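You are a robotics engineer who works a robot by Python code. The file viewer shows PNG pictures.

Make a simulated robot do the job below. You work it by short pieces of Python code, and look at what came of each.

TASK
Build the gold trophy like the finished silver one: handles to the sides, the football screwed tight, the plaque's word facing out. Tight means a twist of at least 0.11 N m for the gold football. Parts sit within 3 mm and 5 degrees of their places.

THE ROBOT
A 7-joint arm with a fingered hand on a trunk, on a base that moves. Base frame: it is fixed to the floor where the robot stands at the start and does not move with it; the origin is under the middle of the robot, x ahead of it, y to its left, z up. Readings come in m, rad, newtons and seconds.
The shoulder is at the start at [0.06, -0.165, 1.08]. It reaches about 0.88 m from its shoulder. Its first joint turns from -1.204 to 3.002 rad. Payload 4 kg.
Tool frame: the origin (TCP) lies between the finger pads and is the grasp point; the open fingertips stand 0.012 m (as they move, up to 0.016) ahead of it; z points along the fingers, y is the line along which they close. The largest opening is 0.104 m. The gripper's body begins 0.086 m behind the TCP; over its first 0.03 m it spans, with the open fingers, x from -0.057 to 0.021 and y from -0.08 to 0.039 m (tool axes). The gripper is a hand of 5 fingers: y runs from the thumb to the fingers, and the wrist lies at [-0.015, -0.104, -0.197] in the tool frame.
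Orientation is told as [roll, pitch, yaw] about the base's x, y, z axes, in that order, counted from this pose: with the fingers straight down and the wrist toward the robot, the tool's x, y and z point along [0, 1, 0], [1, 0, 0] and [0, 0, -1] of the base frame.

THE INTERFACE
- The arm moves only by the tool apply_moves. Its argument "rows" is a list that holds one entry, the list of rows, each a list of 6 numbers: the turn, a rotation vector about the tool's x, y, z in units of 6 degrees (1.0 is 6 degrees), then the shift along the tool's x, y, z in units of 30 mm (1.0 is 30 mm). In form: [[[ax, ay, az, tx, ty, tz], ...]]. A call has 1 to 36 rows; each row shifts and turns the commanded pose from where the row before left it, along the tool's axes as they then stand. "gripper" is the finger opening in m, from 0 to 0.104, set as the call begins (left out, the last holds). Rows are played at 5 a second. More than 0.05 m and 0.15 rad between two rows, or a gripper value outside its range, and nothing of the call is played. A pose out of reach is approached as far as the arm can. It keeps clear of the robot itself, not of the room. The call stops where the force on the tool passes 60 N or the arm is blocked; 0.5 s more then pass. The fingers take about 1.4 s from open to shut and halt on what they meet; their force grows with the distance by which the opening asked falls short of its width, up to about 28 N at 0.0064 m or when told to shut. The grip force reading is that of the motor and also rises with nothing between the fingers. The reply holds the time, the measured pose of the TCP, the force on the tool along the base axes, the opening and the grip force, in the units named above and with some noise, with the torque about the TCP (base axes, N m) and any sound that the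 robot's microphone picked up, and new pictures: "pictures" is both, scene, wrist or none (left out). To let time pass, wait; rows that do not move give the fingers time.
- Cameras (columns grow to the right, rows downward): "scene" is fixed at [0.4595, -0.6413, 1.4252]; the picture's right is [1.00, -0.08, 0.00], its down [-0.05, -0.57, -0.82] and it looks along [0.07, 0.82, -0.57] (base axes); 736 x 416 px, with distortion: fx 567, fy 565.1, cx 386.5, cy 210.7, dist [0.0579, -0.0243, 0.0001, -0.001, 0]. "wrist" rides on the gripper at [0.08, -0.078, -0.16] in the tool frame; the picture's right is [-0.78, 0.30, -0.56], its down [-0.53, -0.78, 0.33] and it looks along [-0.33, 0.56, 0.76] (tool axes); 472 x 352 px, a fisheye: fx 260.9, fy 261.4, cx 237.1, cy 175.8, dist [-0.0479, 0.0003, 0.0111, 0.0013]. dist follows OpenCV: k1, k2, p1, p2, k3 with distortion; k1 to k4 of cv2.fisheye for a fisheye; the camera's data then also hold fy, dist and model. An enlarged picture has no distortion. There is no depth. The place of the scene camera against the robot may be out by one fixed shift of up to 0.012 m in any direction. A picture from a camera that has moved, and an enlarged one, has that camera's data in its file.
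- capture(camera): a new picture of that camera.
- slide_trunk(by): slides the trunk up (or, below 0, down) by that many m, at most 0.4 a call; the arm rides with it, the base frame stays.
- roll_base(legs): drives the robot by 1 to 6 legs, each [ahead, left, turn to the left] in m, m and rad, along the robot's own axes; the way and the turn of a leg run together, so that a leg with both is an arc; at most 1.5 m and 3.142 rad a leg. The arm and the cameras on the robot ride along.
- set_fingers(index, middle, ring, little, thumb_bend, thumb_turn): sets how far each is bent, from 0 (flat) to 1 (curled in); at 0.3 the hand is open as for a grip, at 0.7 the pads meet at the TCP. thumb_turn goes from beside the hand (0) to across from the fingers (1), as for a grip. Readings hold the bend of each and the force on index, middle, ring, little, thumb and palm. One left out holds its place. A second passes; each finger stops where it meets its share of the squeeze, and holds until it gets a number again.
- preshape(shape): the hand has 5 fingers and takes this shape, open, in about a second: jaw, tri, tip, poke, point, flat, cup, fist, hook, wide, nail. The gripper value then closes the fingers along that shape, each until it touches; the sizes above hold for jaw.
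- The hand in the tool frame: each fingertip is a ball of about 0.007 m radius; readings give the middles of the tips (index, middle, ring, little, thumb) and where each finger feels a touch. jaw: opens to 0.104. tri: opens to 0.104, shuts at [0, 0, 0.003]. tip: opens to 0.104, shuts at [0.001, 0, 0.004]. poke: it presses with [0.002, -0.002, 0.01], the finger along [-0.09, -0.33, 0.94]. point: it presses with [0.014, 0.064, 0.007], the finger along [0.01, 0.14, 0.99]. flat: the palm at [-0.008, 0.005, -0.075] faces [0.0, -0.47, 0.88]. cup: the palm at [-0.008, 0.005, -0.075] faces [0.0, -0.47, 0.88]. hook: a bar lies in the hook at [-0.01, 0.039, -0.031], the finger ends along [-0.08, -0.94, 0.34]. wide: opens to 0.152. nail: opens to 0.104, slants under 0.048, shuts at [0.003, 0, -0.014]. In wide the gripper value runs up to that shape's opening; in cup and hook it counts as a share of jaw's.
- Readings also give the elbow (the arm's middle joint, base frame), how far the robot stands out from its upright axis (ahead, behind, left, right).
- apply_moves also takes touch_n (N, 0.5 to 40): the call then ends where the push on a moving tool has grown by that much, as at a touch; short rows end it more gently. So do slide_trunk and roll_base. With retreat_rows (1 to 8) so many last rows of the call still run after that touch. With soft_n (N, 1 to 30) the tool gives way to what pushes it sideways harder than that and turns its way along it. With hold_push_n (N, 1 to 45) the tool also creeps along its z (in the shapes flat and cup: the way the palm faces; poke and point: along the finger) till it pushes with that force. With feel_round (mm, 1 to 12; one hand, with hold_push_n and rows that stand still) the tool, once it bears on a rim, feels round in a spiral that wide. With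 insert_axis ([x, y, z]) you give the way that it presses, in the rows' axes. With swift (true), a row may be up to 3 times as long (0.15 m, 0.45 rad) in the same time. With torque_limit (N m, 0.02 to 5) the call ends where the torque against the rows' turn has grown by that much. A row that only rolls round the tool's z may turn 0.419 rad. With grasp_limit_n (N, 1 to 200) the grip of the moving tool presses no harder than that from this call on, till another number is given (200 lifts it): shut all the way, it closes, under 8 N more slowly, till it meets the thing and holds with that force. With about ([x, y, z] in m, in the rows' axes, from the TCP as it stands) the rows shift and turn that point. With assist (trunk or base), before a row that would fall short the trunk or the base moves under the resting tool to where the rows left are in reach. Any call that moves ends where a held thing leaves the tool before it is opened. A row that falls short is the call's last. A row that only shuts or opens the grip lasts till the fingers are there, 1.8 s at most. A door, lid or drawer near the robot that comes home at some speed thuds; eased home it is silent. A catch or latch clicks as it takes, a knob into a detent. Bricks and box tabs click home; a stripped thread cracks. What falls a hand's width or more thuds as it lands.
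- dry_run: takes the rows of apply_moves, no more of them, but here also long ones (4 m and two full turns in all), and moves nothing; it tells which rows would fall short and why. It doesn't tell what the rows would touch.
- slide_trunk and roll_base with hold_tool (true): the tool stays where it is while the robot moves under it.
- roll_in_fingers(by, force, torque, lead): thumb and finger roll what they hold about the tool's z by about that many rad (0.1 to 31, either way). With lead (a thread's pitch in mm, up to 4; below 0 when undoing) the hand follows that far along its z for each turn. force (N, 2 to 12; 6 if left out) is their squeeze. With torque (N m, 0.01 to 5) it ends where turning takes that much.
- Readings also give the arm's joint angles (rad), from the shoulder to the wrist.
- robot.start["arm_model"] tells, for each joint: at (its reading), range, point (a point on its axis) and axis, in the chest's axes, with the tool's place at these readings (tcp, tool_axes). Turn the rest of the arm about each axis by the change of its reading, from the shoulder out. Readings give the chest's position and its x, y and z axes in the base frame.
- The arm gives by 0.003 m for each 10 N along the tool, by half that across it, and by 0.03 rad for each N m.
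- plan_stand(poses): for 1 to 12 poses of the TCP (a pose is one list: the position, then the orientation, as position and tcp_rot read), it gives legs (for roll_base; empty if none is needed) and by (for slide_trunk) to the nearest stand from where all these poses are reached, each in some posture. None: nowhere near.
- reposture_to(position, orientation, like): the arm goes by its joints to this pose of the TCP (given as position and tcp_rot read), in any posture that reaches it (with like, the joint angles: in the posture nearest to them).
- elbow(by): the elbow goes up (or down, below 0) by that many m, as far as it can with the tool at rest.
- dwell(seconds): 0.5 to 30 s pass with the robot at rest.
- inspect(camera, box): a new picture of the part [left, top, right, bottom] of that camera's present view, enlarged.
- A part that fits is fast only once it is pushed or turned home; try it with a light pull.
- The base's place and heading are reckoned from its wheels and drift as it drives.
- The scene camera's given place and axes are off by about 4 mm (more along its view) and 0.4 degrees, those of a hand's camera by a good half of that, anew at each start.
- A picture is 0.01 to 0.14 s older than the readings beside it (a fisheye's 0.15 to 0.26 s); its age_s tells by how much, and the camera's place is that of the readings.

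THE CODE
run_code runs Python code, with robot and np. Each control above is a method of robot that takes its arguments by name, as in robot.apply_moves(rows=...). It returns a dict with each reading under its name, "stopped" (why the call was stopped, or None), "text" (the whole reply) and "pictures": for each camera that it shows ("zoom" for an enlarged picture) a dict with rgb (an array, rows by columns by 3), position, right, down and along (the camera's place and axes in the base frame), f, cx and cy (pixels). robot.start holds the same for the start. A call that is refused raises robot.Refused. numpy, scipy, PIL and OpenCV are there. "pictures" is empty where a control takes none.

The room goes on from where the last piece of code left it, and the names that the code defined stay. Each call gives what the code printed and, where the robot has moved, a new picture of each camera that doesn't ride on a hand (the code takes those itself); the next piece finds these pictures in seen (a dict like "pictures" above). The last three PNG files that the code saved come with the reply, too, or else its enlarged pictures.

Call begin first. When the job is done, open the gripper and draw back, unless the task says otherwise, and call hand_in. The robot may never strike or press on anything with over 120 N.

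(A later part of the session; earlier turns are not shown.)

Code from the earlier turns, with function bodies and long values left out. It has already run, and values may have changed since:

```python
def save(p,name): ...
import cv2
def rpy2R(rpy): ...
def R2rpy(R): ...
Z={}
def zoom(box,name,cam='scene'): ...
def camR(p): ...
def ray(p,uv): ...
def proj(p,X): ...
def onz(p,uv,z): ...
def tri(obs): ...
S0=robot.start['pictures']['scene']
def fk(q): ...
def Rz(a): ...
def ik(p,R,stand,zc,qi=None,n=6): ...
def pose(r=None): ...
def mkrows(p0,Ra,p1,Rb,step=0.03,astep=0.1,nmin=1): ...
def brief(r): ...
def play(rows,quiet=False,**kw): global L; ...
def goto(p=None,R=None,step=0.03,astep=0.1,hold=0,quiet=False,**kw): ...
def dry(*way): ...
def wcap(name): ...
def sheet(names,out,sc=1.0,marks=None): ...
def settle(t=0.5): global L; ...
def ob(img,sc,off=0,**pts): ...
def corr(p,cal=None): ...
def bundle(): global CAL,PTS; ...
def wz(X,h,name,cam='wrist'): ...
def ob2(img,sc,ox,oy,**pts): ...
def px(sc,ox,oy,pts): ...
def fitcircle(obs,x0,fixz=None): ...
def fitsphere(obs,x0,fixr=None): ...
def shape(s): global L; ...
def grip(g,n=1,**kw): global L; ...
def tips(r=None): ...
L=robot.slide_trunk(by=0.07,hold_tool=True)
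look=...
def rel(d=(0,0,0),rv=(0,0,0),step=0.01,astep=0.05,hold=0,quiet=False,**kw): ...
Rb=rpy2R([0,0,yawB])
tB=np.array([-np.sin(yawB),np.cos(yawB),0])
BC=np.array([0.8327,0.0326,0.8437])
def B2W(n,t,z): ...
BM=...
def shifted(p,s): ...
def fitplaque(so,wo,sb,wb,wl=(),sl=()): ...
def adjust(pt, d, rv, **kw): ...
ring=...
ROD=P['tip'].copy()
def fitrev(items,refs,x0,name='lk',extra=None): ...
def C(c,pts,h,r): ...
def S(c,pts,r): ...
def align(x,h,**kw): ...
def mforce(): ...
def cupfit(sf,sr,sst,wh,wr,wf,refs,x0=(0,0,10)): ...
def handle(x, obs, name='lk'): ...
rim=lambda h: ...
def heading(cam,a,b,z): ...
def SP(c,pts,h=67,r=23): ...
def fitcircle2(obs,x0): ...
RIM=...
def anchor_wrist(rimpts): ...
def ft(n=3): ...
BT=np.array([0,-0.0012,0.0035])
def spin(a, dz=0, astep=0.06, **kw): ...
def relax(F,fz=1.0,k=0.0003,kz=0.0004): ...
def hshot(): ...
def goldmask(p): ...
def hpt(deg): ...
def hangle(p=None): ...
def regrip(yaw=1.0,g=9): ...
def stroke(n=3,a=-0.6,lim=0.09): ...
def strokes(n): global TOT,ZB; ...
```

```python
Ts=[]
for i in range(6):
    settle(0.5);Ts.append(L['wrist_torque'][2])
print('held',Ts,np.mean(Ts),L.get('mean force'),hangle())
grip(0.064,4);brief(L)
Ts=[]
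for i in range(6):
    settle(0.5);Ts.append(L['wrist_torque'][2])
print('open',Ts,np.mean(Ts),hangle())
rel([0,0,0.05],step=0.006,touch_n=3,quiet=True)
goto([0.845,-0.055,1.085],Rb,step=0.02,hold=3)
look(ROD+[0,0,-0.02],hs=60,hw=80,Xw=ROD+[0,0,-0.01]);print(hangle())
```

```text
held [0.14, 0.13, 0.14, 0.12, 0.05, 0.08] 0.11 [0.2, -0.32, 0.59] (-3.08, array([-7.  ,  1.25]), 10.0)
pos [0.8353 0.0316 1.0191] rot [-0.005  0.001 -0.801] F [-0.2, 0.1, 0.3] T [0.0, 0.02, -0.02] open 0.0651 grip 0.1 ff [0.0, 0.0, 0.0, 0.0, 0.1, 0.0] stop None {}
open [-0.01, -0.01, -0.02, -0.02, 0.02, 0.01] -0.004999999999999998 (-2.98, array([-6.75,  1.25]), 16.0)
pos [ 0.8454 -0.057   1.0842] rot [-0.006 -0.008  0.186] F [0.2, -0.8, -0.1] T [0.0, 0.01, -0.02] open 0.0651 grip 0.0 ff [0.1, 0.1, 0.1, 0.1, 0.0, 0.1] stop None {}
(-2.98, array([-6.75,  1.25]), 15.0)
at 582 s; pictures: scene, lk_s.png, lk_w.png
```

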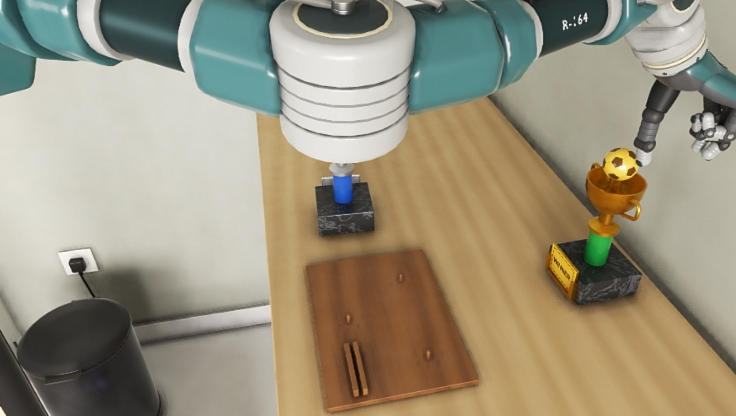

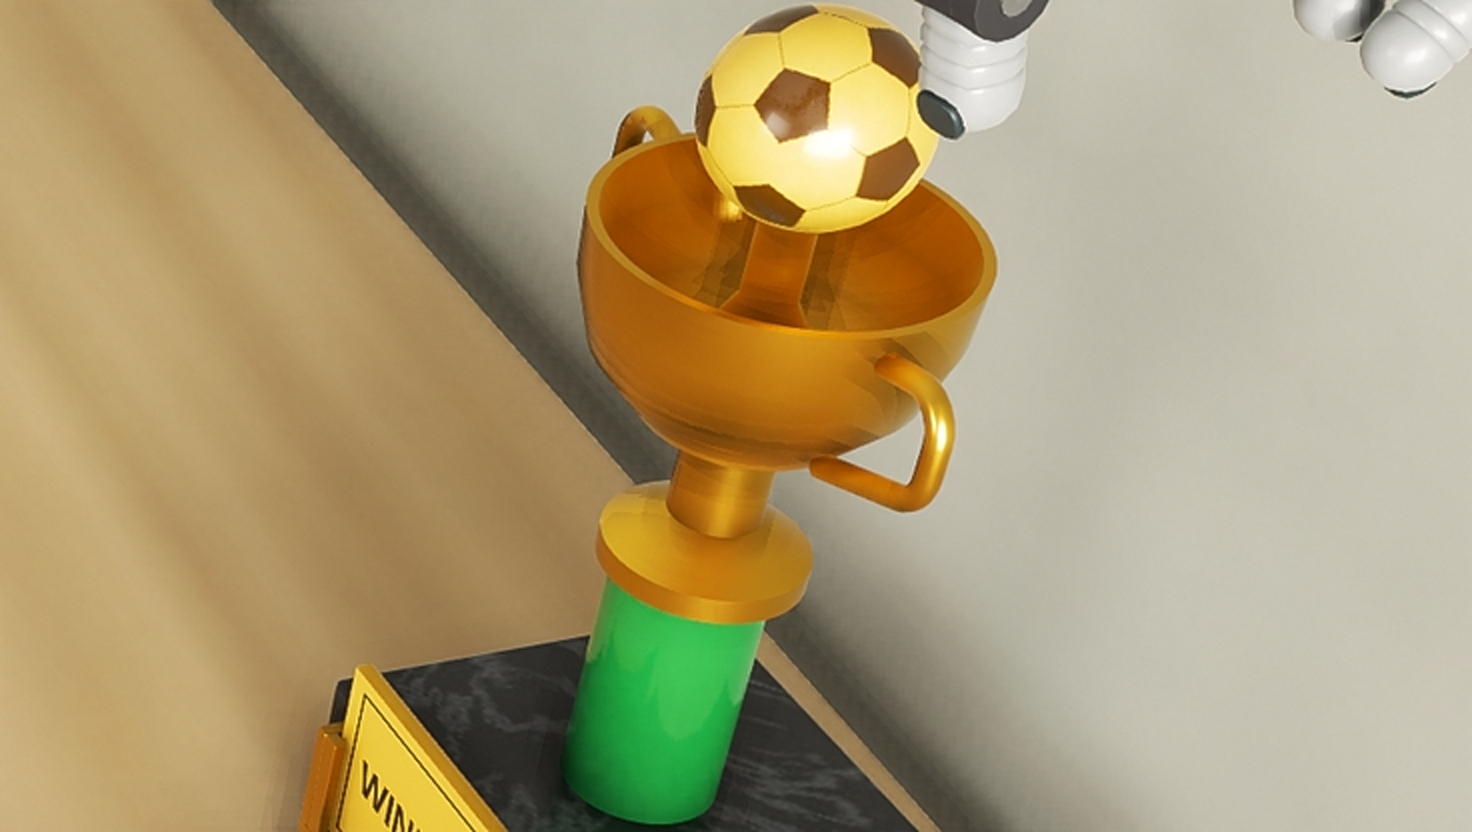

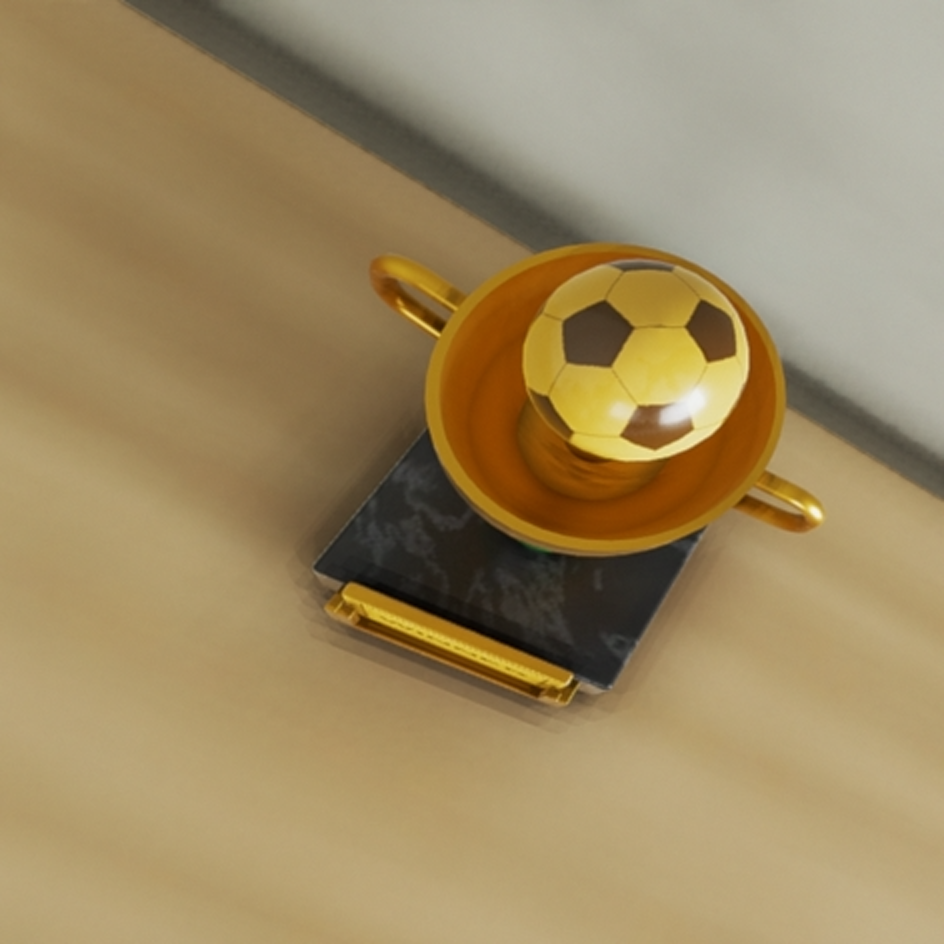

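```python
cw=Z['lkwc'];cs=Z['lksc']
print('top tubes',heading(cw,(457,300),(762,479),0.982),'low tubes',heading(cw,(441,329),(738,501),0.960),'tips',heading(cw,(378,271),(817,515),0.976),'base',heading(cw,(313,569),(611,689),0.8437),'plaque',heading(cw,(350,582),(574,673),0.8597))
print('scene tops',heading(cs,(648,117),(928,388),0.982))
print('base in scene',[(k,(proj(cs,BM[k])*2+.5).round(0)) for k in ['D','hL']])
wz(RIM[:3]+0.05*tB-[0,0,0.012],22,'hl');wz(RIM[:3]-0.05*tB-[0,0,0.012],22,'hr');wz(B2W(-52,0,0),36,'fr')
sheet(['hl','hr'],'a',1.5);sheet(['fr'],'b',2)
```

```text
top tubes (97.81, 0.0843, array([0.8333, 0.0342, 0.982 ])) low tubes (97.57, 0.0869, array([0.8313, 0.0351, 0.96  ])) tips (99.08, 0.1212, array([0.833 , 0.0337, 0.976 ])) base (101.18, 0.0989, array([0.783 , 0.0237, 0.8437])) plaque (101.03, 0.0714, array([0.7819, 0.0246, 0.8597]))
scene tops (98.57, 0.1074, array([0.8362, 0.0385, 0.982 ]))
base in scene [('D', array([337., 681.])), ('hL', array([320., 725.]))]
at 582 s; pictures: a.png, b.png
```

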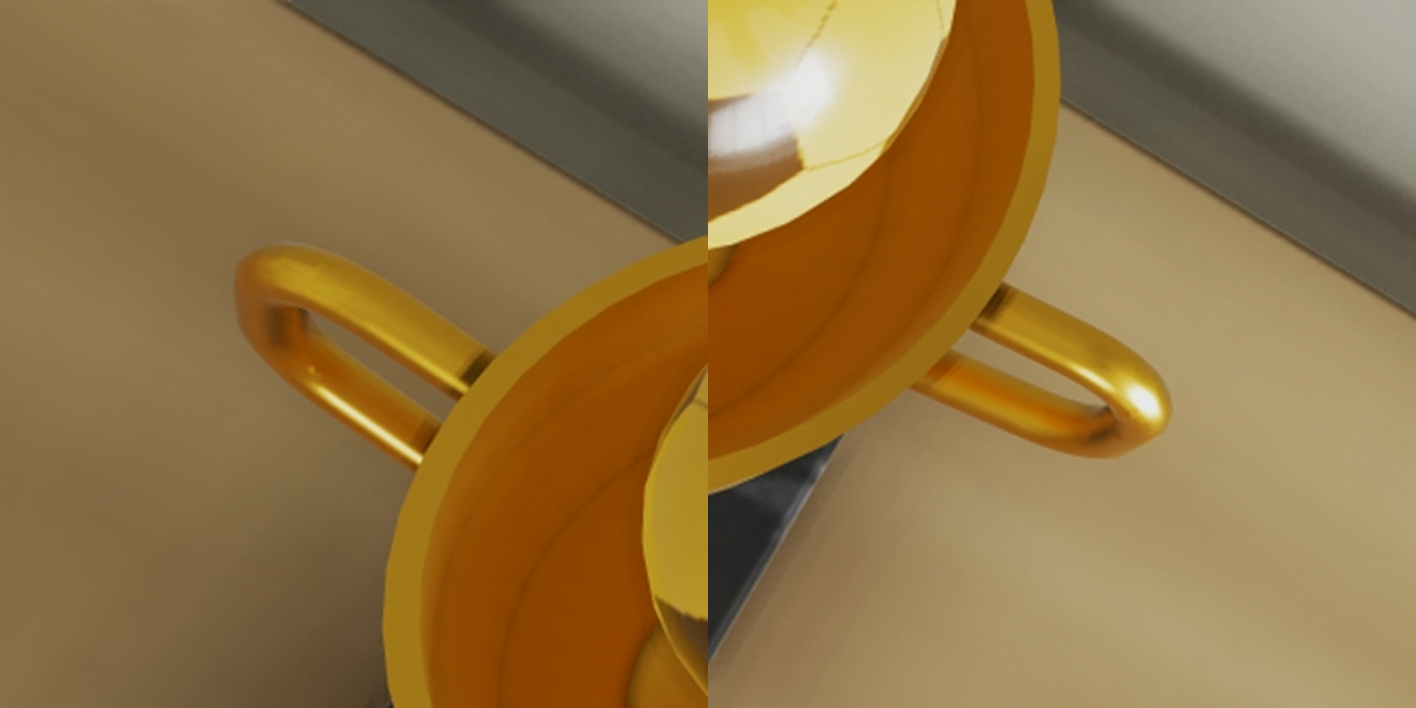

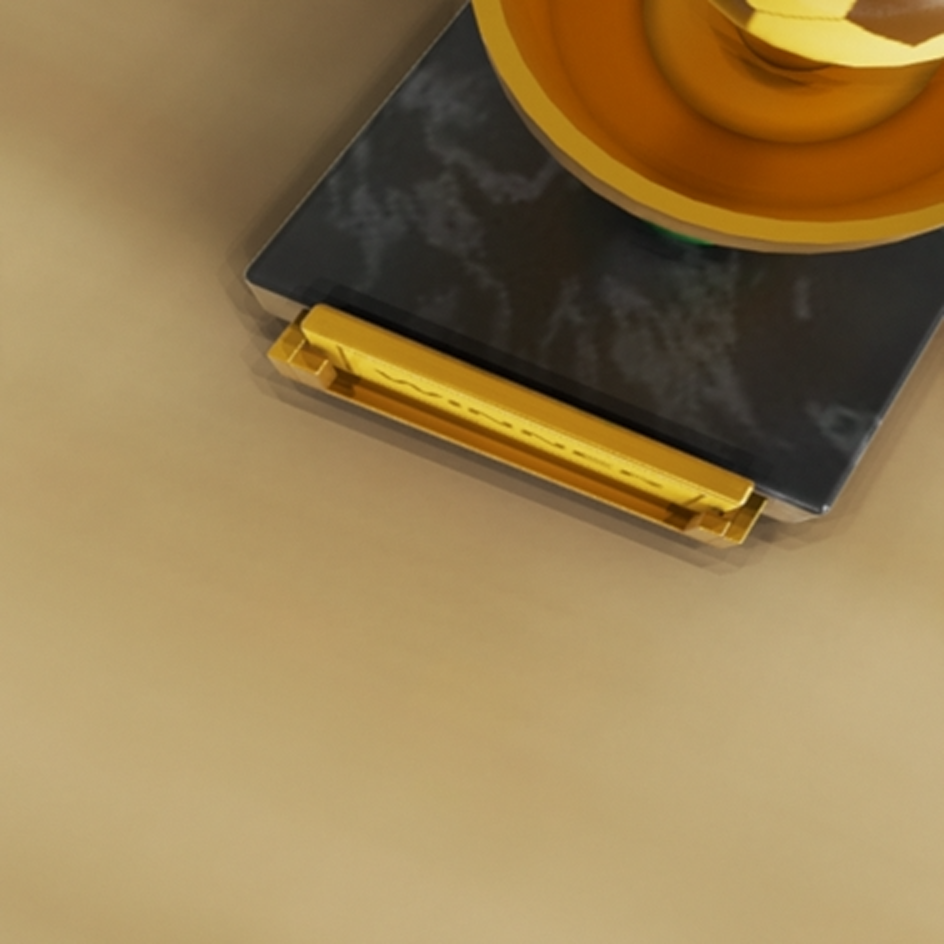

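```python
hl,hr,fr=corr(Z['hl']),corr(Z['hr']),corr(Z['fr'])
def ang(a,b):d=a-b;return round(float(np.degrees(np.arctan2(d[1],d[0]))),2)
for z,la,ra in [(0.9815,[(497,353),(462,396)],[(1005,283),(973,326)]),(0.9815,[(420,300),(392,349)],[(1062,312),(1038,356)]),(0.960,[(445,421),(418,469)],[(948,351),(912,386)])]:
    a=onz(hl,px(1.5,0,0,la),z).mean(0);b=onz(hr,px(1.5,708,0,ra),z).mean(0);print(ang(a,b),np.linalg.norm(a-b).round(4))
print('base',ang(*onz(fr,px(2,0,0,[(244,276),(826,514)]),0.8437)),'holder',ang(*onz(fr,px(2,0,0,[(266,355),(743,542)]),0.8405)),'plaque',ang(*onz(fr,px(2,0,0,[(322,304),(753,481)]),0.8597)))
```

```text
97.93 0.0826
97.91 0.0963
97.65 0.0865
base 100.88 holder 101.11 plaque 100.83
at 582 s; pictures: none, as the robot has not moved
```

```python
ZB=1.0153
R1=rpy2R([0,0,0.05]);tg=np.array([ROD[0]+0.0008,ROD[1]+0.0002,ZB])-R1@BT
goto(tg+[0,0,0.06],R1,step=0.02,quiet=True,gripper=0.066)
goto(tg,R1,step=0.006,touch_n=3,hold=1)
BB=[595,140,650,195]
def bshot(): return robot.inspect(camera='scene',box=BB)['pictures']['zoom']
def gray(p): return cv2.GaussianBlur(np.asarray(p['rgb']).astype(np.float32)[...,1],(0,0),1.0)
if not L['stopped']:
    B0=bshot();cB=corr(B0);ctr=np.array([ROD[0],ROD[1],ZB]);v=cB['position']-ctr;v[2]=0;v/=np.linalg.norm(v)
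    fp=ctr+0.023*(Rz(-0.2)@v*np.cos(0.55)+np.array([0,0,np.sin(0.55)]));ub=proj(cB,fp);dub=proj(cB,ctr+Rz(np.radians(1))@(fp-ctr))-ub
    def bangle():
        p=bshot();u,v=int(ub[0]),int(ub[1]);t=gray(B0)[v-28:v+14,u-32:u+14];m=gray(p)[v-40:v+26,u-56:u+38]
        r=cv2.matchTemplate(cv2.resize(m,None,fx=4,fy=4),cv2.resize(t,None,fx=4,fy=4),cv2.TM_CCOEFF_NORMED);_,mx,_,l=cv2.minMaxLoc(r)
        d=np.array([l[0]/4-24,l[1]/4-12]);return round(float(d@dub/(dub@dub)),2),round(mx,2)
    grip(0.0,5,grasp_limit_n=12);F,T=ft(2);relax(F,fz=0.5);F,T=ft(3);print(F,T,bangle(),hangle()[0],L['finger forces'],dub)
    for i in range(12):
        spin(-0.02,astep=0.005);F,T=ft(3);b=bangle();h=hangle()[0];print(L['tcp_rot'][2],F,T[2],'ball',b,'cup',h)
        if T[2]>=0.14 or h<-3.7:break
        relax(F,fz=0.5)
    F,T=ft(5);print('hold',F,T,bangle(),hangle()[0])
    Z['B0']=B0;Z['B1']=bshot();sheet(['B0','B1'],'a')
```

```text
pos [0.8342 0.0348 1.018 ] rot [ 0.007 -0.002  0.051] F [0.1, -0.3, 0.1] T [0.03, 0.0, 0.02] open 0.0661 grip 0.0 ff [0.0, 0.0, 0.1, 0.0, 0.1, 0.1] stop None {}
[-0.01  0.01 -0.02] [-0.01   0.023  0.   ] (0.03, 1.0) -2.98 [5.3, 6.3, 0.0, 0.0, 11.2, 0.1] [1.9176 0.5576]
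0.03 [ 0.31 -0.12 -0.24] 0.067 ball (-0.24, 1.0) cup -3.08
0.011 [-0.7  -0.46  0.29] 0.107 ball (-0.4, 0.99) cup -3.19
-0.009 [0.6  0.22 0.48] 0.157 ball (-1.05, 0.97) cup -3.3
hold [ 0.8  -0.32  0.49] [-0.012 -0.032  0.128] (-1.05, 0.97) -3.3
at 602 s; pictures: scene, a.png
```

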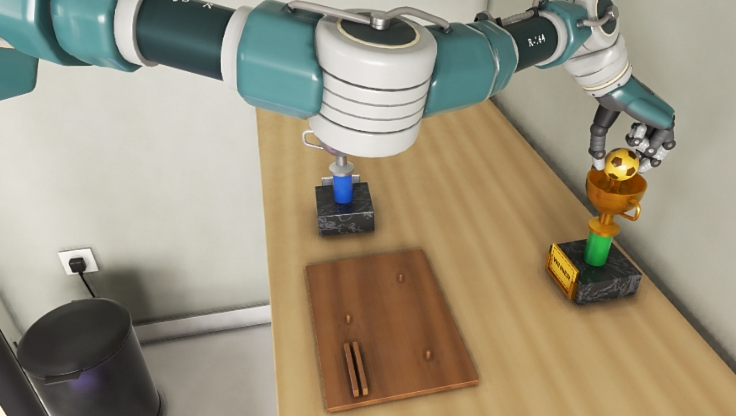

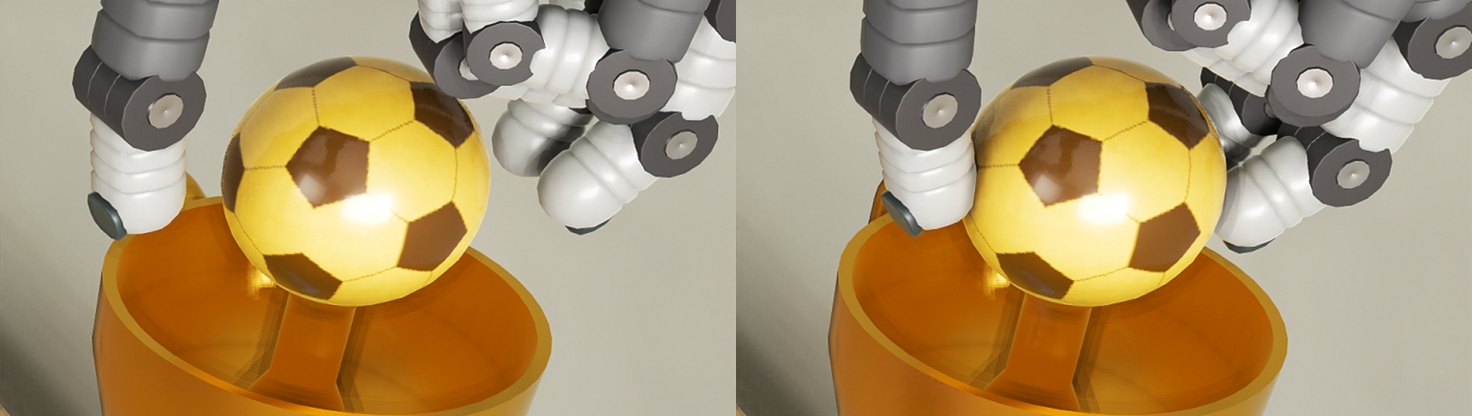

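```python
for i in range(8):
    spin(-0.035,astep=0.007);T0=L['wrist_torque'][2];F,T=ft(4);b=bangle();h=hangle()[0];print(L['tcp_rot'][2],F,T0,T[2],'ball',b,'cup',h,[k for k in L if 'sound' in k])
    if T[2]>=0.175 or h<-3.9:break
    relax(F,fz=0.5)
F,T=ft(6);print('hold',F,T,bangle(),hangle()[0])
grip(0.066,4);F,T=ft(6);print('open',F,T,bangle(),hangle()[0])
Z['B1']=bshot();sheet(['B0','B1'],'a')
```

```text
-0.041 [1.39 0.52 0.46] 0.17 0.14 ball (-0.02, 0.89) cup -3.4 []
-0.073 [ 0.25 -0.49  0.19] 0.14 0.175 ball (-0.17, 0.9) cup -3.53 []
hold [-0.04 -1.4   0.09] [-0.013 -0.038  0.162] (-0.21, 0.9) -3.51
open [ 0.02 -0.04  0.16] [ 0.002 -0.002  0.002] (-0.36, 0.9) -3.3
at 617 s; pictures: scene, a.png
```

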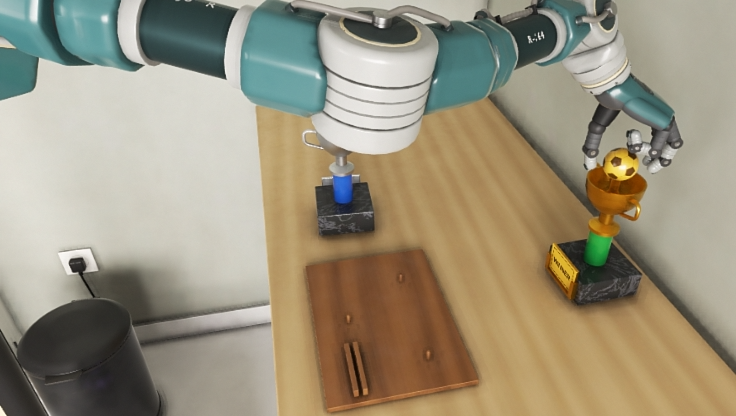

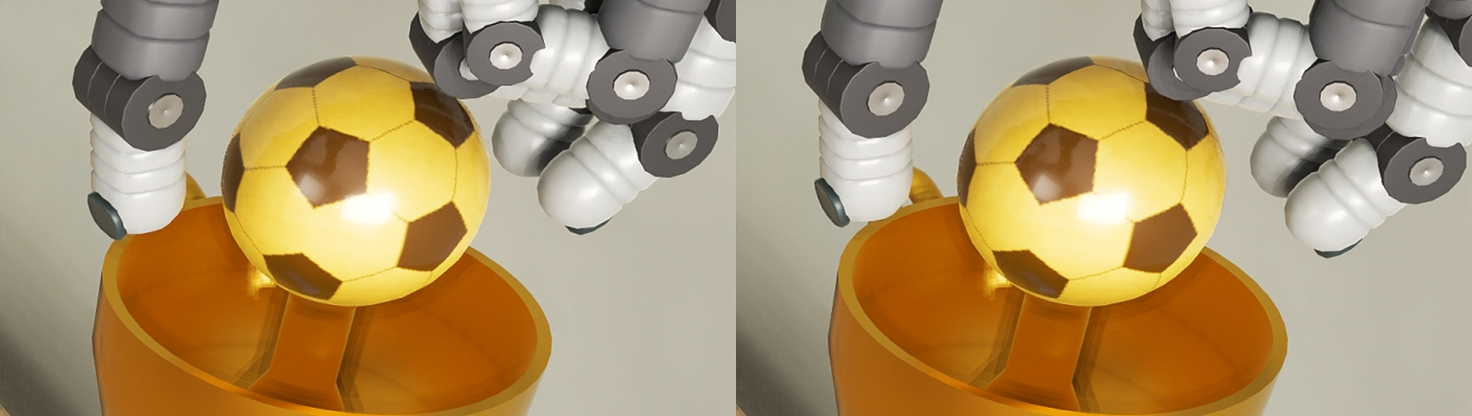

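```python
rel([0,0,0.06],step=0.006,touch_n=3,quiet=True)
goto([0.845,-0.055,1.09],Rb,step=0.02,hold=3)
wz(RIM[:3]+0.05*tB-[0,0,0.012],22,'hl');wz(RIM[:3]-0.05*tB-[0,0,0.012],22,'hr');wz(B2W(-52,0,0),36,'fr')
sheet(['hl','hr'],'a',1.5)
way=[([0.72,-0.08,1.09],Rb),([0.62,-0.08,1.04],rpy2R([0,-0.5,0.19]))]
r=dry(*way)
if 'would fall short' not in r['text']:
    for w in way: goto(*w,quiet=True,step=0.025)
    settle(2.0);brief(L)
    look(BC+[0,0,0.08],hs=85,hw=75,marks=None,Xw=BC+[0,0,0.08]);print(hangle())
```

```text
pos [ 0.844  -0.0564  1.0906] rot [ 0.004 -0.004  0.186] F [0.1, -0.5, 0.7] T [0.01, 0.01, -0.04] open 0.067 grip 0.1 ff [0.0, 0.0, 0.1, 0.1, 0.1, 0.1] stop None {}
every row is in reach
fingertips at the last pose, as now bent (base frame): [[0.656, -0.064, 1.055], [0.659, -0.082, 1.055], [0.593, -0.11, 1.085], [0.59, -0.122, 1.089], [0.587, -0.086, 1.017]]
pos [ 0.6202 -0.0793  1.0406] rot [ 0.001 -0.5    0.199] F [-0.5, 0.9, 0.0] T [-0.05, 0.01, -0.01] open 0.067 grip 0.0 ff [0.1, 0.0, 0.1, 0.0, 0.0, 0.0] stop None {}
(-3.3, array([-7.5 ,  1.25]), 14.0)
at 627 s; pictures: scene, a.png, lk_s.png, lk_w.png
```

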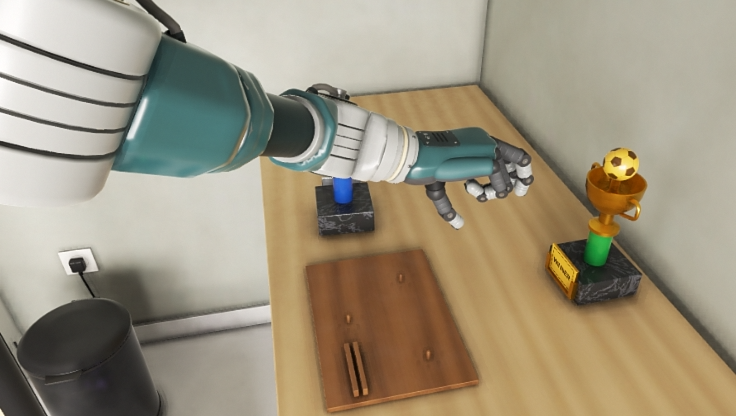

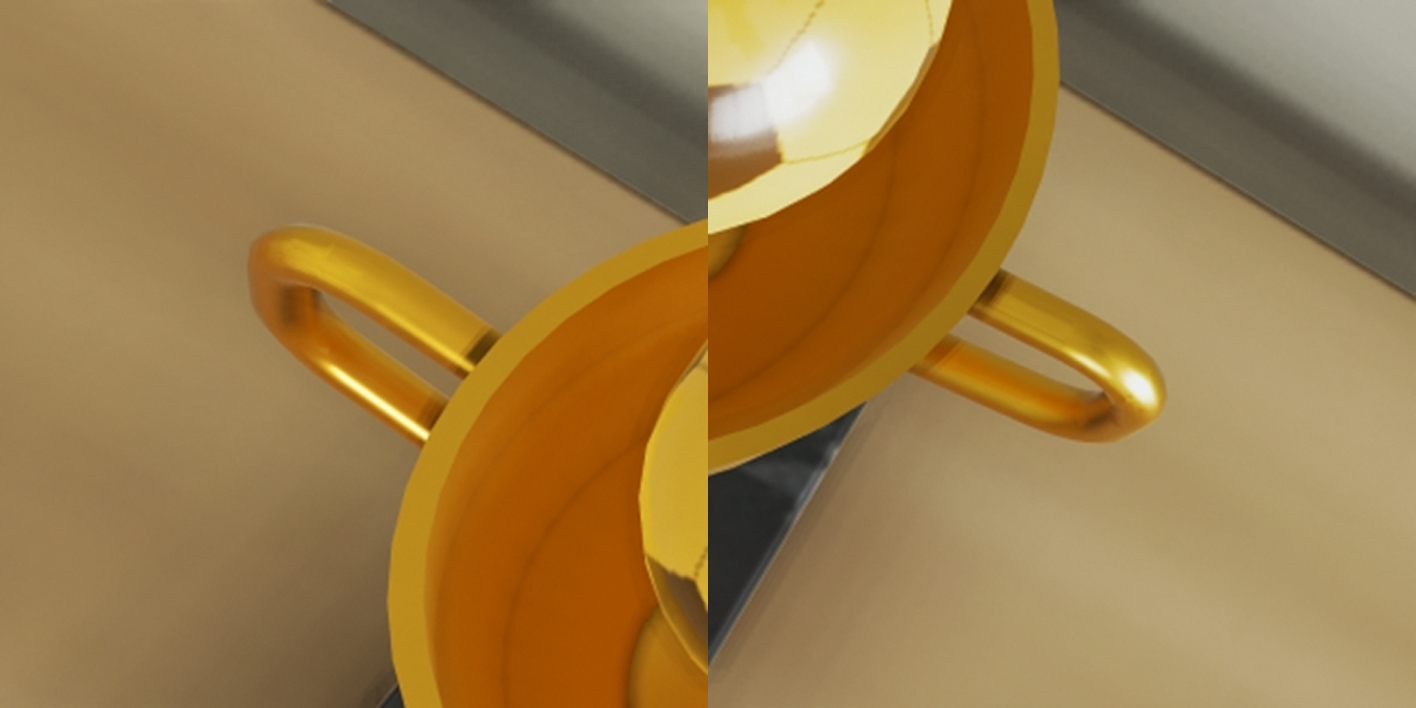

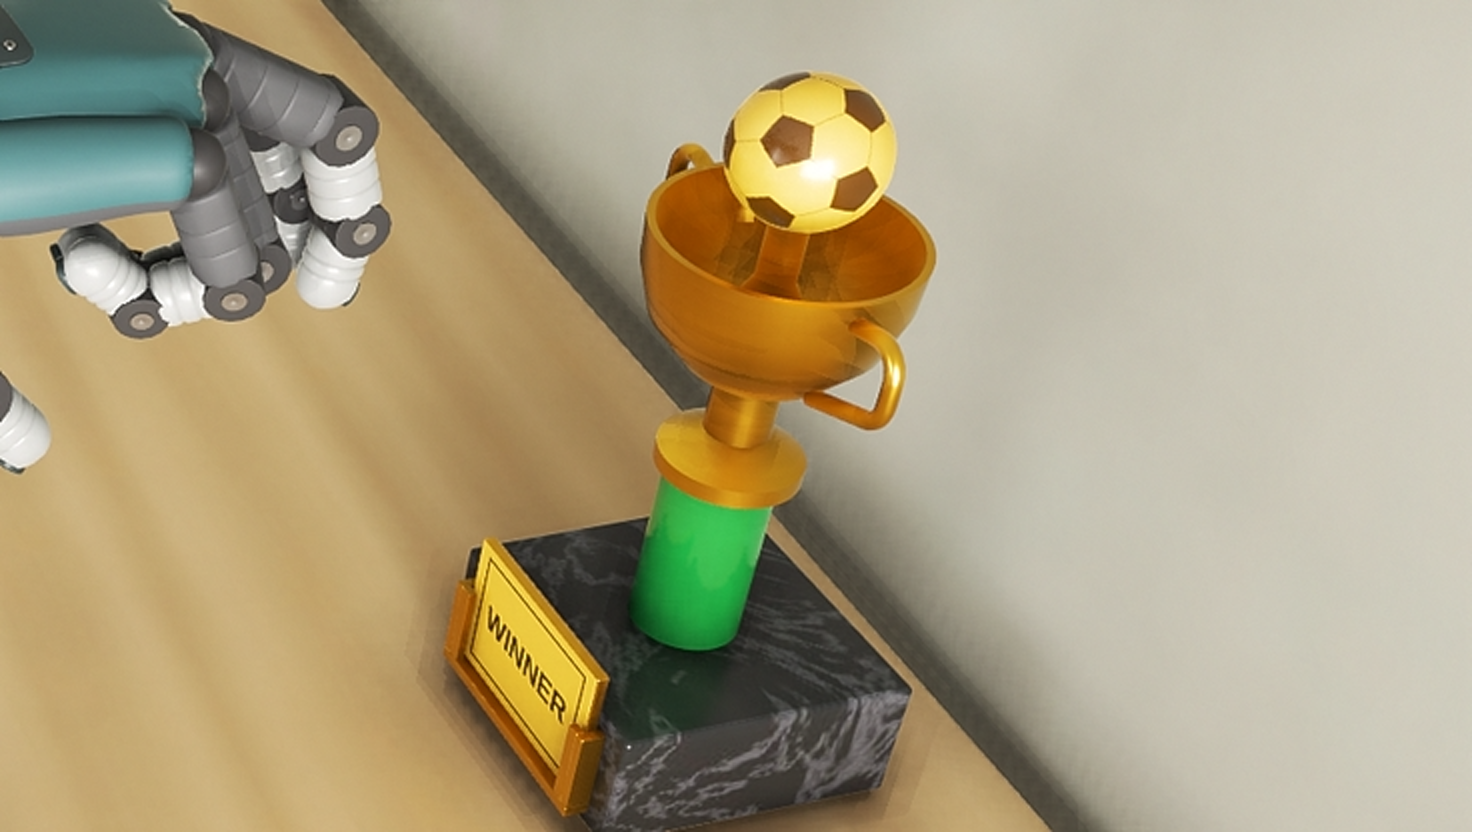

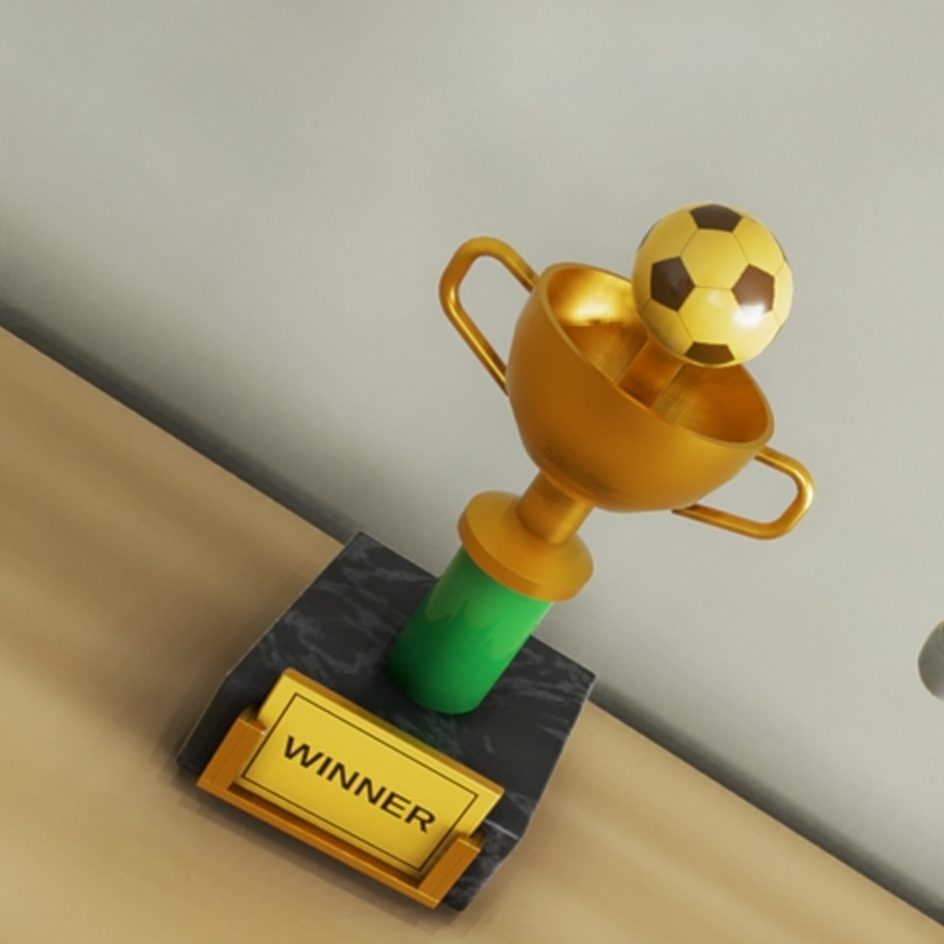

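```python
hl,hr=corr(Z['hl']),corr(Z['hr'])
for z,la,ra in [(0.9815,[(502,333),(468,377)],[(1001,269),(969,311)]),(0.960,[(451,399),(424,446)],[(945,335),(911,369)])]:
    a=onz(hl,px(1.5,0,0,la),z).mean(0);b=onz(hr,px(1.5,708,0,ra),z).mean(0);print('handles',ang(a,b),'vs base 100.9')
cs=Z['lksc']
print('base corners px off',[(k,(proj(cs,BM[k])*2+.5-uv).round(1)) for k,uv in dict(B=(912,691),C=(629,745),D=(471,550)).items()])
print('gold ball',tri([(cs,px(2,0,0,[(810,153)])[0]),(Z['lkwc'],px(2,0,0,[(713,284)])[0])]))
way=[([0.60,-0.16,1.13],rpy2R([0,0,0.1]))]
r=dry(*way)
if 'would fall short' not in r['text']: goto(*way[0],step=0.025,gripper=0.104,hold=3)
s=robot.capture(camera='scene')['pictures']['scene']
a=np.asarray(S0['rgb']).astype(np.uint8);b=np.asarray(s['rgb']).astype(np.uint8)
for n,(u0_,v0_,u1_,v1_) in dict(silver_base=(310,180,380,240),tray=(440,350,490,400)).items():
    g=lambda im:cv2.cvtColor(im[v0_:v1_,u0_:u1_],cv2.COLOR_RGB2GRAY).astype(np.float32)
    print(n,np.round(cv2.phaseCorrelate(g(a),g(b))[0],2))
zoom([285,85,405,245],'a');
```

```text
handles 97.38 vs base 100.9
handles 97.08 vs base 100.9
base corners px off [('B', array([-0.2, -1.9])), ('C', array([0.1, 1.8])), ('D', array([-0.1, -0.4]))]
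gold ball (array([0.8338, 0.0326, 1.0165]), array([0.0006, 0.0006]))
every row is in reach
fingertips at the last pose, as now bent (base frame): [[0.639, -0.147, 1.126], [0.64, -0.164, 1.126], [0.595, -0.185, 1.186], [0.594, -0.196, 1.192], [0.559, -0.163, 1.127]]
pos [ 0.5995 -0.1595  1.1321] rot [ 0.003 -0.001  0.095] F [-0.8, 0.2, 0.0] T [-0.01, -0.04, -0.02] open 0.1025 grip 0.2 ff [0.1, 0.0, 0.0, 0.1, 0.1, 0.0] stop None {}
silver_base [0.07 0.2 ]
tray [ 0.25 -0.12]
at 629 s; pictures: scene, a.png
```

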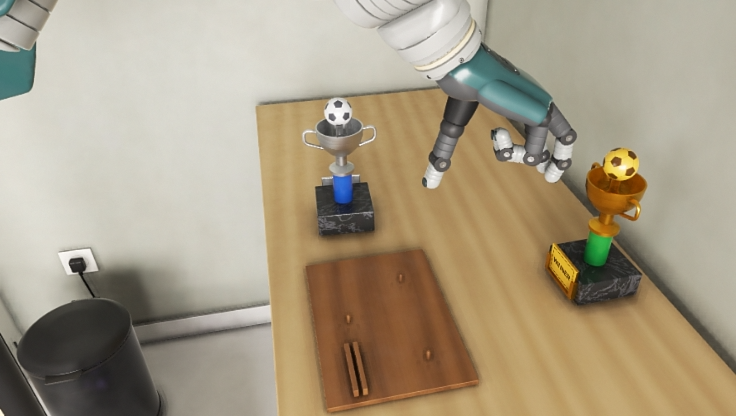

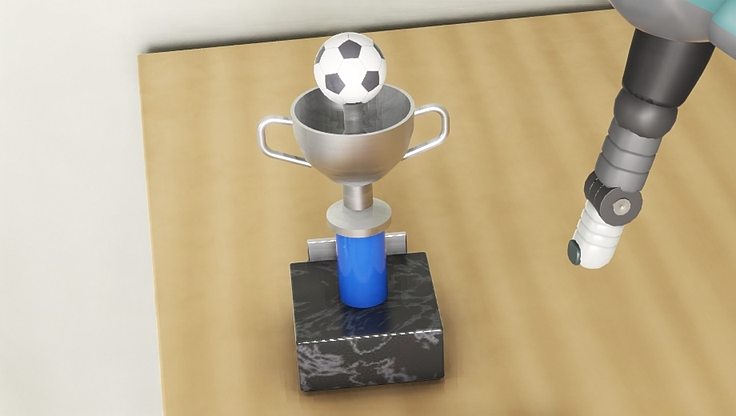

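```python
sheet(['fr'],'b',2)
```

```text
at 629 s; pictures: b.png
```

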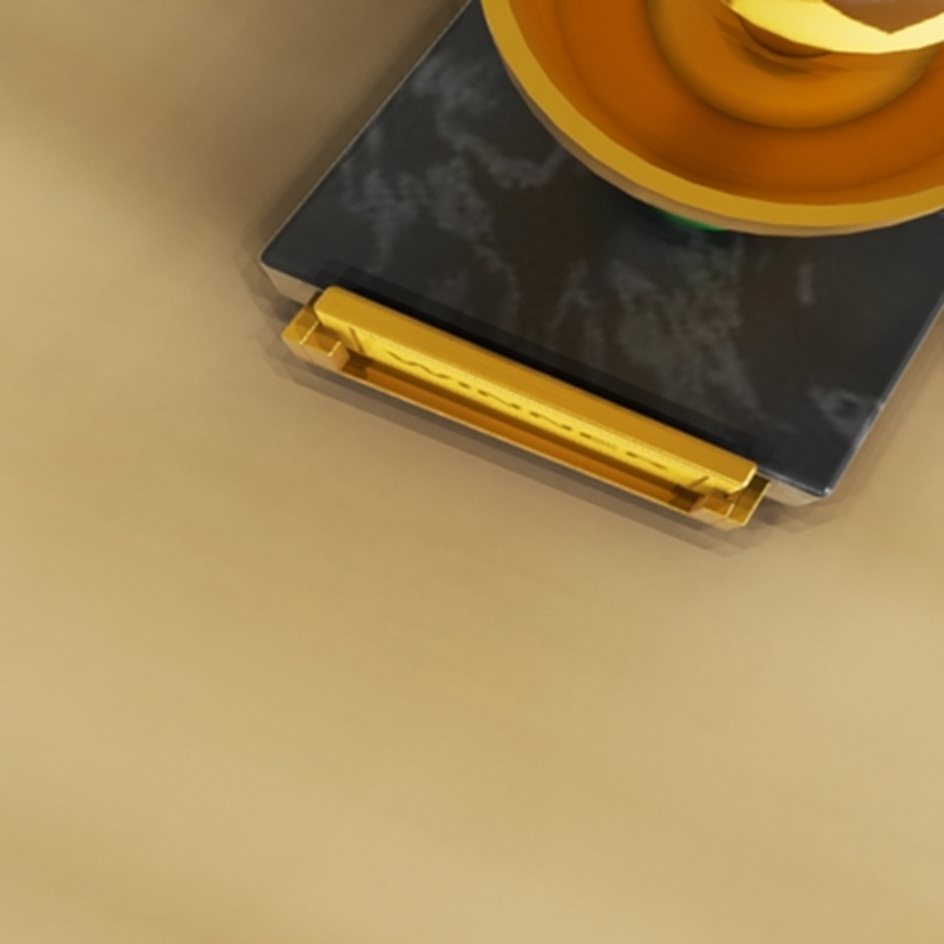

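```python
fr=corr(Z['fr'])
print('base',ang(*onz(fr,px(2,0,0,[(259,259),(829,495)]),0.8437)),'holder',ang(*onz(fr,px(2,0,0,[(281,336),(746,524)]),0.8405)),'plaque',ang(*onz(fr,px(2,0,0,[(333,285),(757,462)]),0.8597)))
```

```text
base 100.74 holder 100.64 plaque 100.61
at 629 s; pictures: none, as the robot has not moved
```

Request:
hand_in()

```text
Handed in.
```

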